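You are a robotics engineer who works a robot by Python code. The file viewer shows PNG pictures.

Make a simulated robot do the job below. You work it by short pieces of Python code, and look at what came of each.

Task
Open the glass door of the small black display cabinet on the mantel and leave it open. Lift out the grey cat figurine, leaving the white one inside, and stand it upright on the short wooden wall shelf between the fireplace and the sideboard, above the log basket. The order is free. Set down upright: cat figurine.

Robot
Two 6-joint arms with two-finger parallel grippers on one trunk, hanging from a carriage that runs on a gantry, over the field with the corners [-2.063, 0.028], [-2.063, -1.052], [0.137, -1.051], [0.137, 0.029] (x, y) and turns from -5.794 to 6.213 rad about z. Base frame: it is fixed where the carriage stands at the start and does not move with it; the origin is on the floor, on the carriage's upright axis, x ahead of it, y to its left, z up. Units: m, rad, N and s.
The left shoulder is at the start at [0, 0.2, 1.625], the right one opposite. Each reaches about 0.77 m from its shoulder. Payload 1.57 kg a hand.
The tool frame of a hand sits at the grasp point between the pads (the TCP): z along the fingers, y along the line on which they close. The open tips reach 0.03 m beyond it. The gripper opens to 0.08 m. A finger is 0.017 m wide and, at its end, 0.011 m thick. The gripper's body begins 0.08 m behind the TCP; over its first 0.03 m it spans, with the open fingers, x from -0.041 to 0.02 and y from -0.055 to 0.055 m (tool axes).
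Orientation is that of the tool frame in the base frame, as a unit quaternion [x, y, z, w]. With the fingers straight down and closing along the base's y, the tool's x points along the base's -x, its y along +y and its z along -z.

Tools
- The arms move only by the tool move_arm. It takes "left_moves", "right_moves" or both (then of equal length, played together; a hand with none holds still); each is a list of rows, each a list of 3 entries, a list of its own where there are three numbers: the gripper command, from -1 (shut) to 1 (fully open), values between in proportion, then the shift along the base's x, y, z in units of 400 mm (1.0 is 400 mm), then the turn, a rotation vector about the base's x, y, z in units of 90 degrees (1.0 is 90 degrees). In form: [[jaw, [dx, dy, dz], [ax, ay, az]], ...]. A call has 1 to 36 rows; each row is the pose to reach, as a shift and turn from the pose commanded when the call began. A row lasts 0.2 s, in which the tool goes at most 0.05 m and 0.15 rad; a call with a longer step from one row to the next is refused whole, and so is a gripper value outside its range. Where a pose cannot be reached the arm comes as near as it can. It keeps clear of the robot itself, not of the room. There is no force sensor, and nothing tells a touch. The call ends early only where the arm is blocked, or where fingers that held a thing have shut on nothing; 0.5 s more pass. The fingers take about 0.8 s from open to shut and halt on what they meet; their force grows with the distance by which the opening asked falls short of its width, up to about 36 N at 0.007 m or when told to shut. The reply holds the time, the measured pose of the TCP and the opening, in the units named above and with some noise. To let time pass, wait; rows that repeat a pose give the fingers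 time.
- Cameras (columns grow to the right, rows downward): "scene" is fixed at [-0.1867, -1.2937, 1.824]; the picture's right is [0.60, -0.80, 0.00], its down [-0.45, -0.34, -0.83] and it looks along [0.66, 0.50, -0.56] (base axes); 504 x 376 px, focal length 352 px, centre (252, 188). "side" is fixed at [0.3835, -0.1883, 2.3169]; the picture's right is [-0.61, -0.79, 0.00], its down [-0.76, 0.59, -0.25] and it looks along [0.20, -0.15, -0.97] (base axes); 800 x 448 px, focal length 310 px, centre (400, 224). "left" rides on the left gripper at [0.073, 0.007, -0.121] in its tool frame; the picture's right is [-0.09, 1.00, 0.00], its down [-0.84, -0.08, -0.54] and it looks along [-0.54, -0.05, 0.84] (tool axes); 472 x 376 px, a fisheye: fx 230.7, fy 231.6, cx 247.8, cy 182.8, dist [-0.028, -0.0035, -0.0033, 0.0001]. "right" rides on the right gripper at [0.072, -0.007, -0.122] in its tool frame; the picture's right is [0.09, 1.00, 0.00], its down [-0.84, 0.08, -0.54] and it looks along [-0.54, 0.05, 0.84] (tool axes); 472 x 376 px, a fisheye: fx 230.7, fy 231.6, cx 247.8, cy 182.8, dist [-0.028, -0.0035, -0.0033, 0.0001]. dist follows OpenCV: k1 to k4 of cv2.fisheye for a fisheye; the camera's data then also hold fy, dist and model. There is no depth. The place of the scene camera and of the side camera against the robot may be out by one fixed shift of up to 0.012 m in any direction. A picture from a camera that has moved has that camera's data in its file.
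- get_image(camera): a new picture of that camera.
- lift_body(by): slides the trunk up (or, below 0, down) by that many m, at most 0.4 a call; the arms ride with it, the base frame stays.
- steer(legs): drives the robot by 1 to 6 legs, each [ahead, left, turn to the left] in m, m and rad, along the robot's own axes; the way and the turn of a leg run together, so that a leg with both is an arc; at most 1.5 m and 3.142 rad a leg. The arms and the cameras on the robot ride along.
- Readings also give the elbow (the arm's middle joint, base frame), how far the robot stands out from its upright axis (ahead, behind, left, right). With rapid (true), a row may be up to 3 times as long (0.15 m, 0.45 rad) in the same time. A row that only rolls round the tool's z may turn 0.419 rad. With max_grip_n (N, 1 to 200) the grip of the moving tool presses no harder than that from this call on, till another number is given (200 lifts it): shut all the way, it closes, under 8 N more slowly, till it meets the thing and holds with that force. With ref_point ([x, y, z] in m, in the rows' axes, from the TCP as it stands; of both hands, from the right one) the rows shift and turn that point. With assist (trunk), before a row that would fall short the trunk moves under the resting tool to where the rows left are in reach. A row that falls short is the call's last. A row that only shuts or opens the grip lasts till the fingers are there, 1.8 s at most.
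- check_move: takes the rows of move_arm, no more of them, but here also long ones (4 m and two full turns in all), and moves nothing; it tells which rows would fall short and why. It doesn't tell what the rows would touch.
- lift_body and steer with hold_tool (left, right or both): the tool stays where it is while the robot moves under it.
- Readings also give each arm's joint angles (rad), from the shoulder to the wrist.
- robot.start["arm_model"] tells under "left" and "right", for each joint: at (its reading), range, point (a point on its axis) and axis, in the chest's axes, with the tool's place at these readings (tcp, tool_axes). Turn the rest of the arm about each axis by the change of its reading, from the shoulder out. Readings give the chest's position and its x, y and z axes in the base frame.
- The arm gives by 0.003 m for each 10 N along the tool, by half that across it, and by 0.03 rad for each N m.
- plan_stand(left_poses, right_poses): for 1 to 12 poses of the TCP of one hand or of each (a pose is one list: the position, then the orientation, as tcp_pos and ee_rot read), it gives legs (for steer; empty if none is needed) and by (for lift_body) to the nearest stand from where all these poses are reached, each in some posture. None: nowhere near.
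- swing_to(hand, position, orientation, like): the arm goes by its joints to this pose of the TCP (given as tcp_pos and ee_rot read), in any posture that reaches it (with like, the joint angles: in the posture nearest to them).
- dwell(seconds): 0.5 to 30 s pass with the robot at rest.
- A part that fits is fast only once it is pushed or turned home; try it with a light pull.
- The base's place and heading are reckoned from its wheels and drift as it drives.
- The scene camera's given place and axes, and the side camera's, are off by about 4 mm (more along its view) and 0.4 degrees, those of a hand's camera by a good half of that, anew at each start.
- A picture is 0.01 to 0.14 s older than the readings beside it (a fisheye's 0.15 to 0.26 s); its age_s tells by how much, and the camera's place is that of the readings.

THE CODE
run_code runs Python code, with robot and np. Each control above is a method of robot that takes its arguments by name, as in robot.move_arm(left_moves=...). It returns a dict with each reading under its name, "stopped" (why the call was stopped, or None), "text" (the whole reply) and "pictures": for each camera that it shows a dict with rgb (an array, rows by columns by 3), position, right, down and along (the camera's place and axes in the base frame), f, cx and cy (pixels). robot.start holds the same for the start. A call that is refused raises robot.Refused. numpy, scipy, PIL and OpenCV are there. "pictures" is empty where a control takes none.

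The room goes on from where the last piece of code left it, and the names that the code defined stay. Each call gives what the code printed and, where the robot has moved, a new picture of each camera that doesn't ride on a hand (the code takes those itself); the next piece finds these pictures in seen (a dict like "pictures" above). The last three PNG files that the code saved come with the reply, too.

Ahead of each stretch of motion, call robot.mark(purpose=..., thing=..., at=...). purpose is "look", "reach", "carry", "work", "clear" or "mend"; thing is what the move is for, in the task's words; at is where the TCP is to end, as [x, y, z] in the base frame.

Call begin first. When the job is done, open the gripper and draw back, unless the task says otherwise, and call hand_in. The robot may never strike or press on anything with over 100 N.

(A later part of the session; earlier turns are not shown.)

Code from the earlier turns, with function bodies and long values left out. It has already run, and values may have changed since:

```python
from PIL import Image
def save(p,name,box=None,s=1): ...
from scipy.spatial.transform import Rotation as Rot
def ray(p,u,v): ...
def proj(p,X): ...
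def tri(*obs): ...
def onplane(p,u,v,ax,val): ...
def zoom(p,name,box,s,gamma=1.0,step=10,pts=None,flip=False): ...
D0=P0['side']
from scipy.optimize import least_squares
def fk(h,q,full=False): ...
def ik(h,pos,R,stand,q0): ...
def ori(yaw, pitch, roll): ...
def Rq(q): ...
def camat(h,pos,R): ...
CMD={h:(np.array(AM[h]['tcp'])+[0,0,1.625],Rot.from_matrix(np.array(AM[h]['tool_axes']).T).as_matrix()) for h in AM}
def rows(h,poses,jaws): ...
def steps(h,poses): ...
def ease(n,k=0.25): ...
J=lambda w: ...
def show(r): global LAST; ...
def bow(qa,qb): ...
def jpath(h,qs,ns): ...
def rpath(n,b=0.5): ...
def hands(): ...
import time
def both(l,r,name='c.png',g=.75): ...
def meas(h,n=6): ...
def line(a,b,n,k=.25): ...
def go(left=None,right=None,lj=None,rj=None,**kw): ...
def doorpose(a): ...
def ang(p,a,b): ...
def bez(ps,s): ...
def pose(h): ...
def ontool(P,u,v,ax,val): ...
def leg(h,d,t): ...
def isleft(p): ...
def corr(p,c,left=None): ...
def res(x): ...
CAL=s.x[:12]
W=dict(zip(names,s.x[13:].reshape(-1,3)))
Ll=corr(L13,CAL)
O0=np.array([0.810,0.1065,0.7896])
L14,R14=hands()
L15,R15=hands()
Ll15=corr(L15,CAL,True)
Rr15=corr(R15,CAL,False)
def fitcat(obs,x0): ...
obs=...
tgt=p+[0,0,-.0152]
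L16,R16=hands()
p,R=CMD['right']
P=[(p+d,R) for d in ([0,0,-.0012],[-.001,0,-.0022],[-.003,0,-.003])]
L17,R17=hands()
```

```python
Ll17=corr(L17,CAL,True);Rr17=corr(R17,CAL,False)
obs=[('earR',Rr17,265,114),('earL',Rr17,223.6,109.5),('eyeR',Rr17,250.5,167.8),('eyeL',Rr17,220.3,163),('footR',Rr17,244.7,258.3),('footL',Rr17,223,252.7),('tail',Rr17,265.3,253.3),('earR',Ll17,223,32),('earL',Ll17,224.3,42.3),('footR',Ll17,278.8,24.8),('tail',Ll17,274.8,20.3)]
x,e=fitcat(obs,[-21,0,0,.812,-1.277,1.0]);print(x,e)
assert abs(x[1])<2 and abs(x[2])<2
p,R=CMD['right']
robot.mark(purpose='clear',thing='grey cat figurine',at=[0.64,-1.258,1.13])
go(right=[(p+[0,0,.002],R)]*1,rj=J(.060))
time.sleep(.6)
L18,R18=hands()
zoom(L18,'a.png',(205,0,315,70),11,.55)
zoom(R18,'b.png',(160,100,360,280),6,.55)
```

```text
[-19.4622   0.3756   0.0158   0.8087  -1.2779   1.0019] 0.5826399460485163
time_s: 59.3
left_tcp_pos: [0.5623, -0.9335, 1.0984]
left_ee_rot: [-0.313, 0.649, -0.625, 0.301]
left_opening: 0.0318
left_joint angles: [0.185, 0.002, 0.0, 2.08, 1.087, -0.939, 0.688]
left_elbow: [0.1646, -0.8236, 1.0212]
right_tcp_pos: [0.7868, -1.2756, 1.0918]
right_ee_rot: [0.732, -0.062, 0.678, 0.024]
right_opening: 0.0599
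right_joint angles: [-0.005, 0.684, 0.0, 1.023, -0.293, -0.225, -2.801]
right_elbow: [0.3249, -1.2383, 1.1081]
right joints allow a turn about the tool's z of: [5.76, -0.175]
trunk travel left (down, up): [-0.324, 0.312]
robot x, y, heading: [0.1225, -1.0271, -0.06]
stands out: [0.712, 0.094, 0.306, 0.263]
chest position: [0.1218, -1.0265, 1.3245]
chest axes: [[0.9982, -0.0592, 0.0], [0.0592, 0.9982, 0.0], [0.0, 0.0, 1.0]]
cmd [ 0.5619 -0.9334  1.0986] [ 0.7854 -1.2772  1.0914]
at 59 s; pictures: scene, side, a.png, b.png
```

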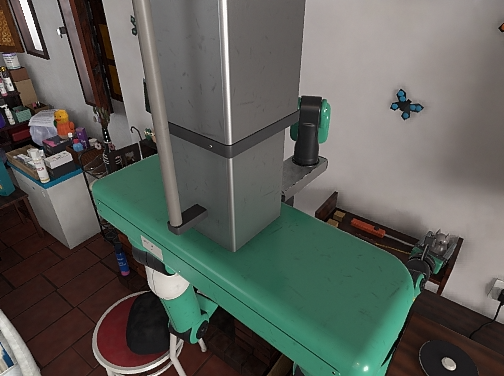

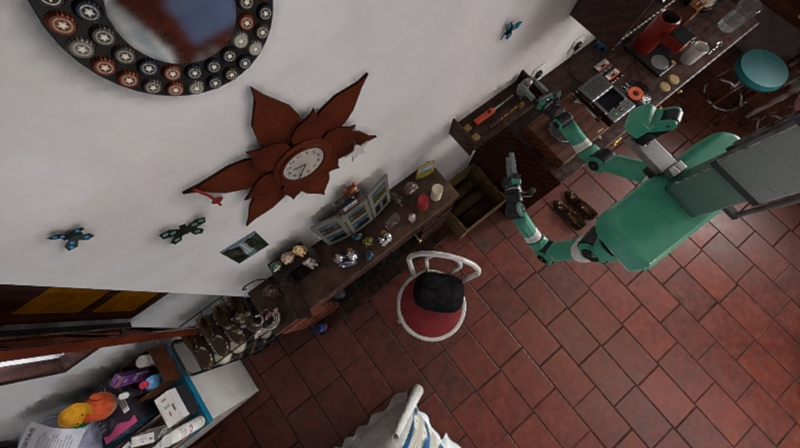

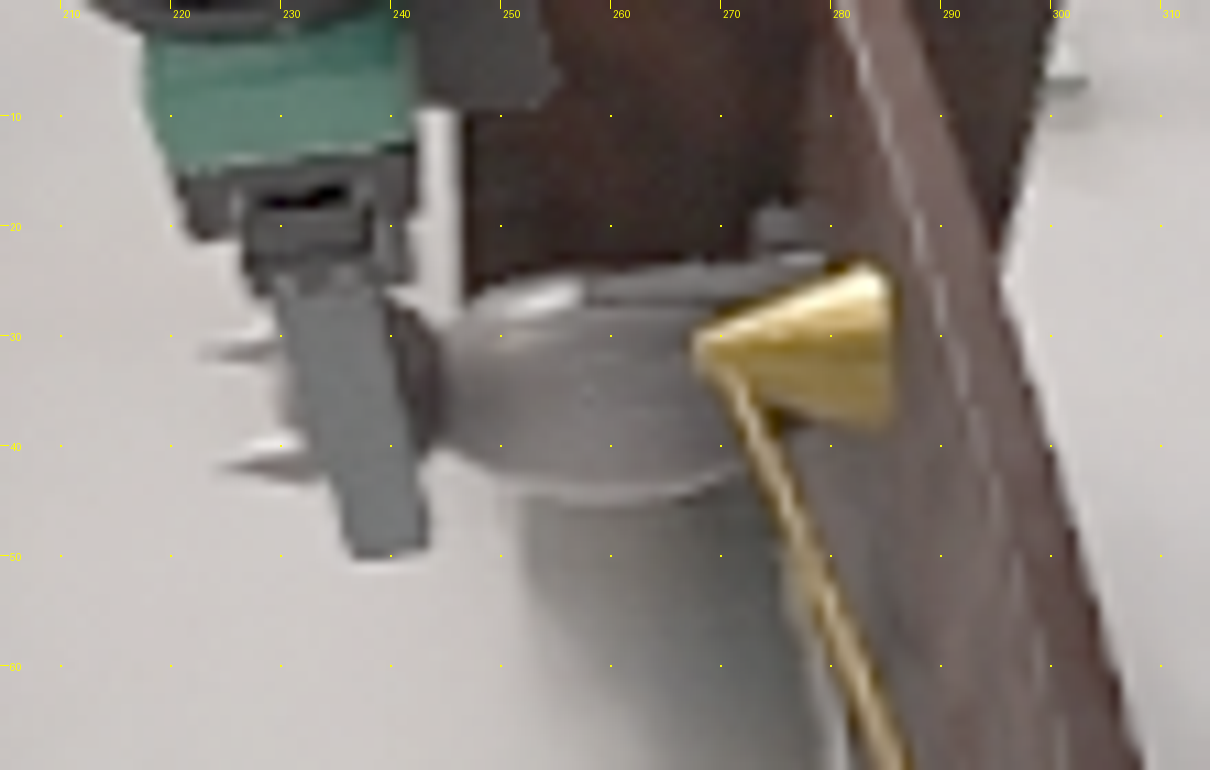

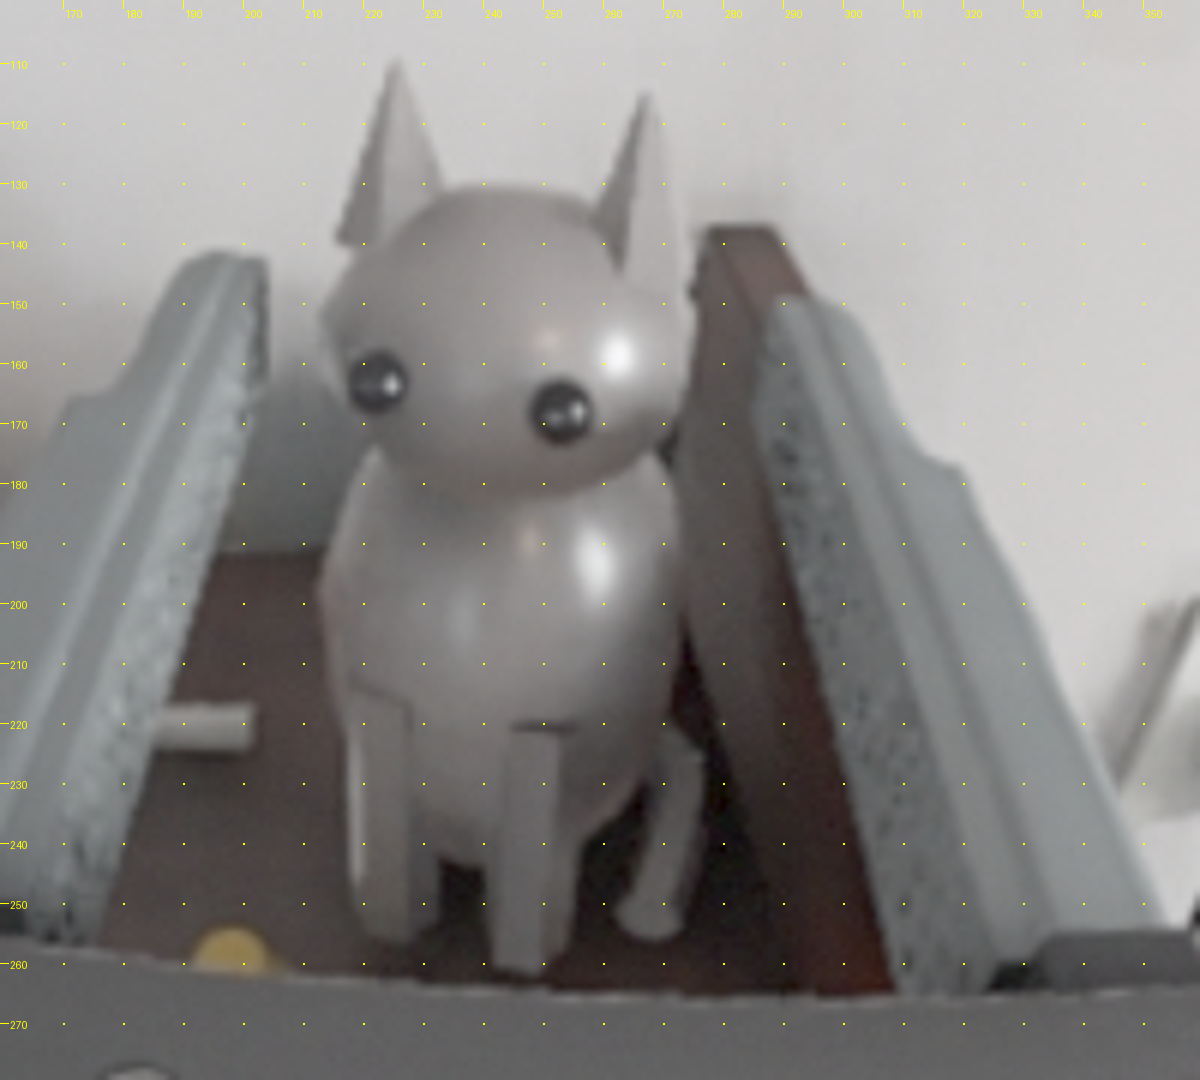

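```python
p,R=CMD['right'];tgt=p-R[:,2]*.16+[0,0,.015]
robot.mark(purpose='clear',thing='grey cat figurine',at=tgt.tolist())
go(right=line(CMD['right'],(tgt,R),9,.35),rj=np.interp(np.arange(9),[2,7],[J(.06),1]))
L19,R19=hands();both(L19,R19)
a=np.hstack([D0['rgb'][160:340,230:470],seen['side']['rgb'][160:340,230:470]]);a=(255*(a/255.)**.6).astype(np.uint8)
Image.fromarray(a).resize((1920,720),Image.BICUBIC).save('a.png')
zoom(seen['scene'],'b.png',(300,180,480,310),6,0.6)
```

```text
time_s: 61.6
left_tcp_pos: [0.5623, -0.9335, 1.0984]
left_ee_rot: [-0.313, 0.649, -0.625, 0.301]
left_opening: 0.0318
left_joint angles: [0.185, 0.002, 0.0, 2.08, 1.087, -0.939, 0.688]
left_elbow: [0.1646, -0.8236, 1.0212]
right_tcp_pos: [0.6289, -1.2558, 1.1203]
right_ee_rot: [0.734, -0.062, 0.675, 0.023]
right_opening: 0.0799
right_joint angles: [-0.045, 0.176, 0.0, 2.005, -0.162, -0.705, -2.958]
right_elbow: [0.1949, -1.2226, 1.0288]
right joints allow a turn about the tool's z of: [5.934, 0.0]
trunk travel left (down, up): [-0.324, 0.312]
robot x, y, heading: [0.1225, -1.0271, -0.06]
stands out: [0.555, 0.094, 0.306, 0.265]
chest position: [0.1217, -1.0265, 1.3245]
chest axes: [[0.9982, -0.0593, 0.0], [0.0593, 0.9982, 0.0], [0.0, 0.0, 1.0]]
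cmd [ 0.5619 -0.9334  1.0986] [ 0.6271 -1.2576  1.1197]
at 62 s; pictures: scene, side, c.png, a.png, b.png
```

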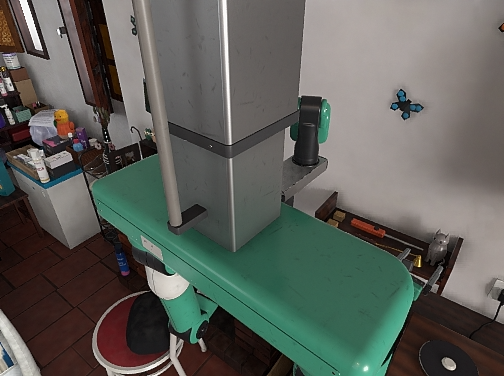

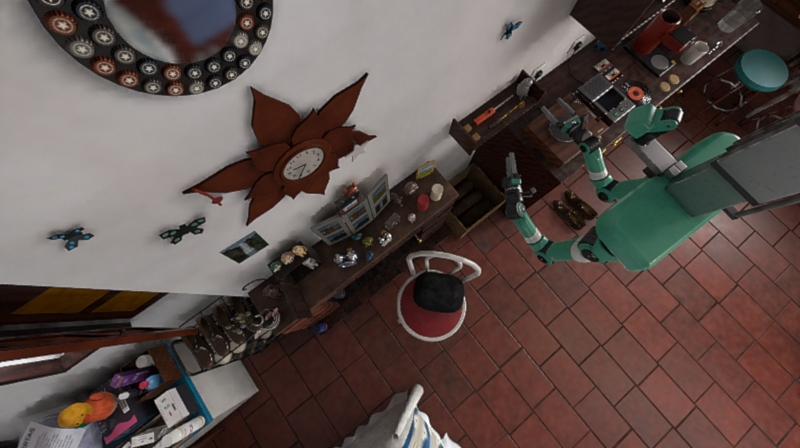

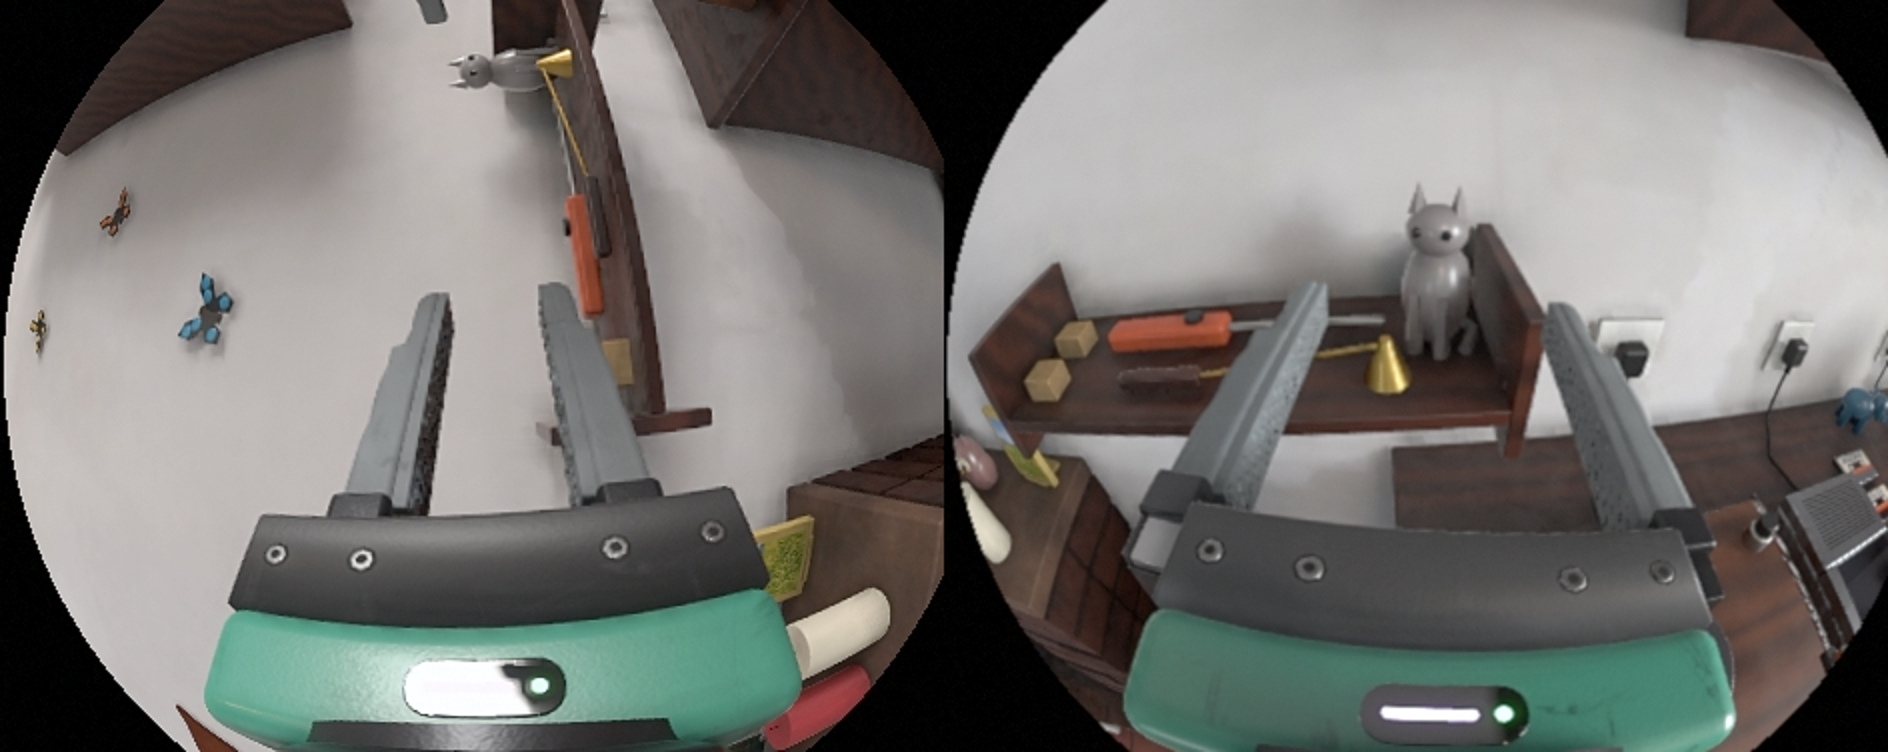

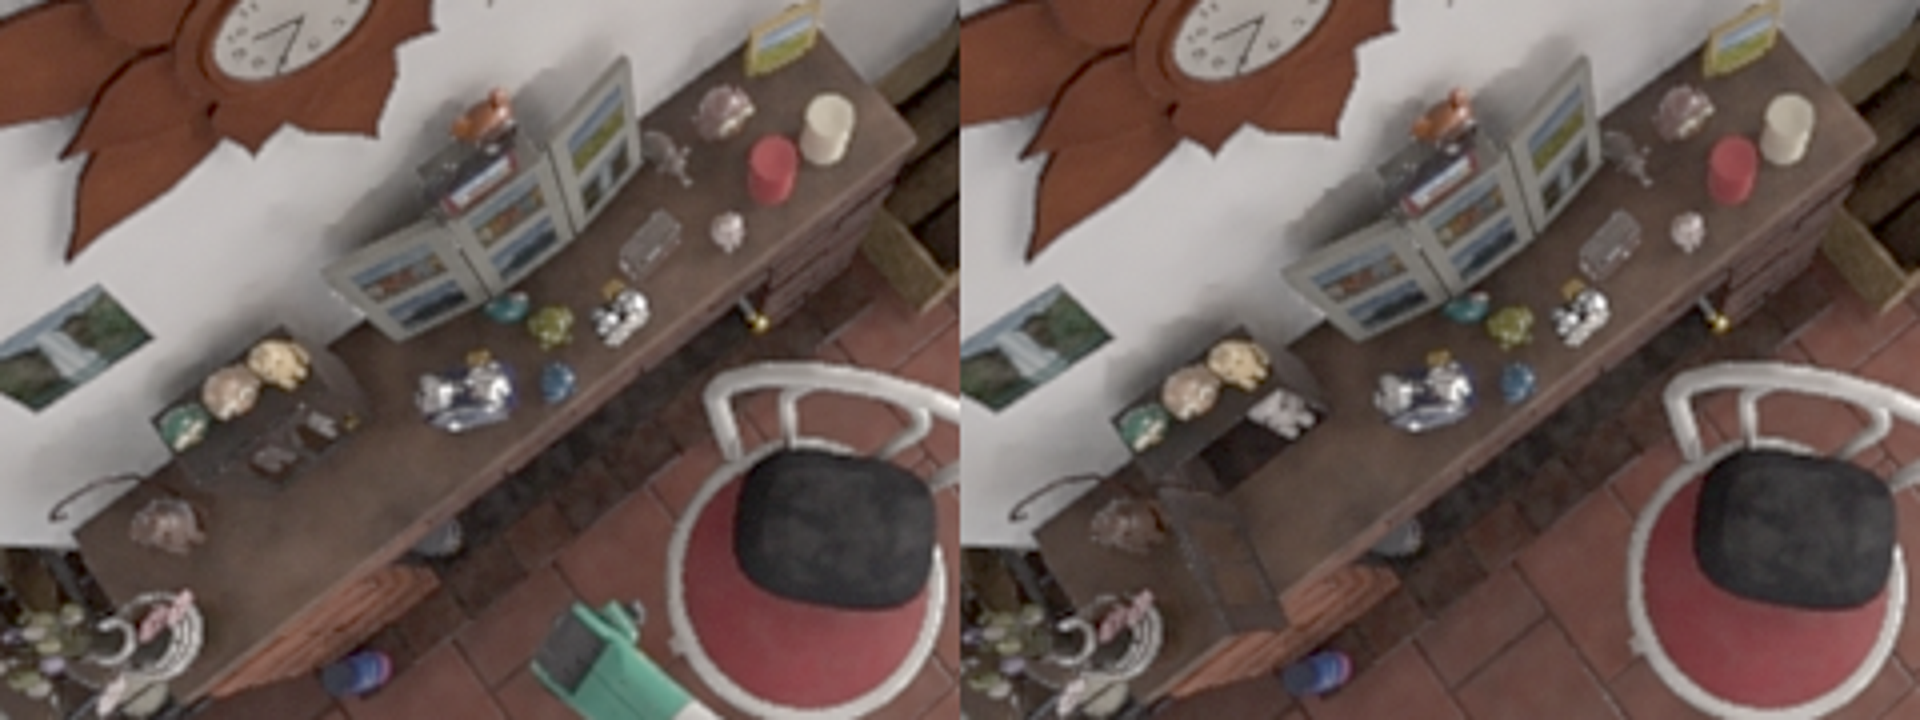

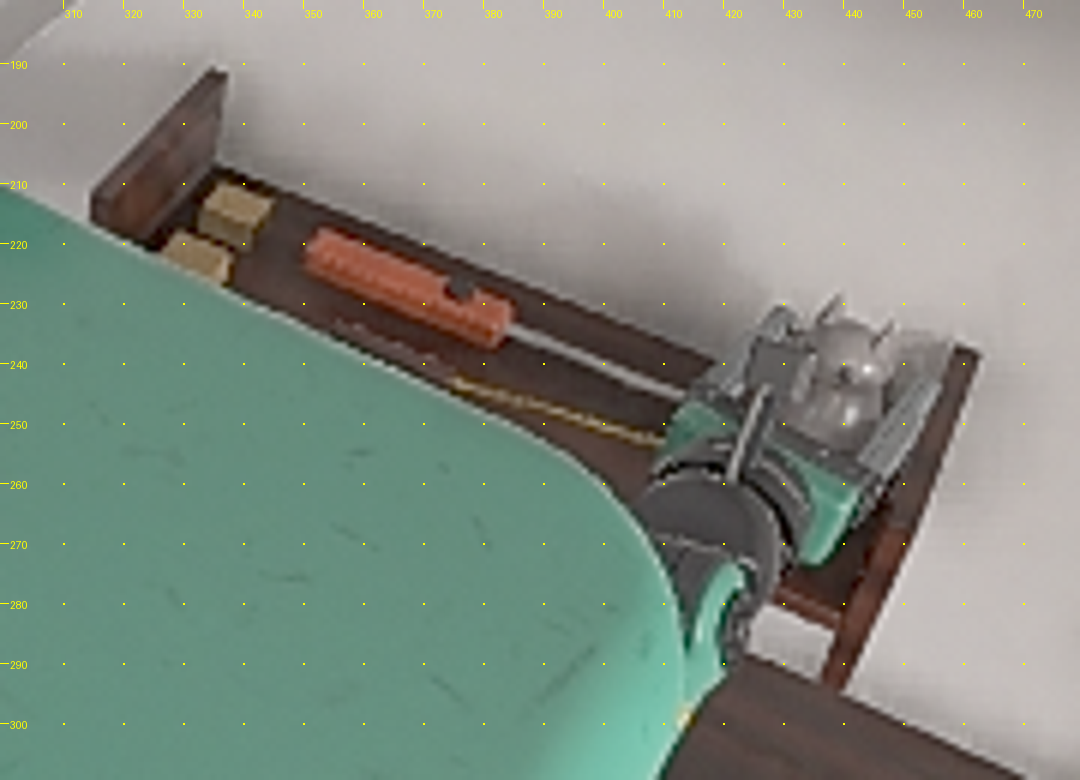

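Request:
hand_in()

```text
Handed in.
```

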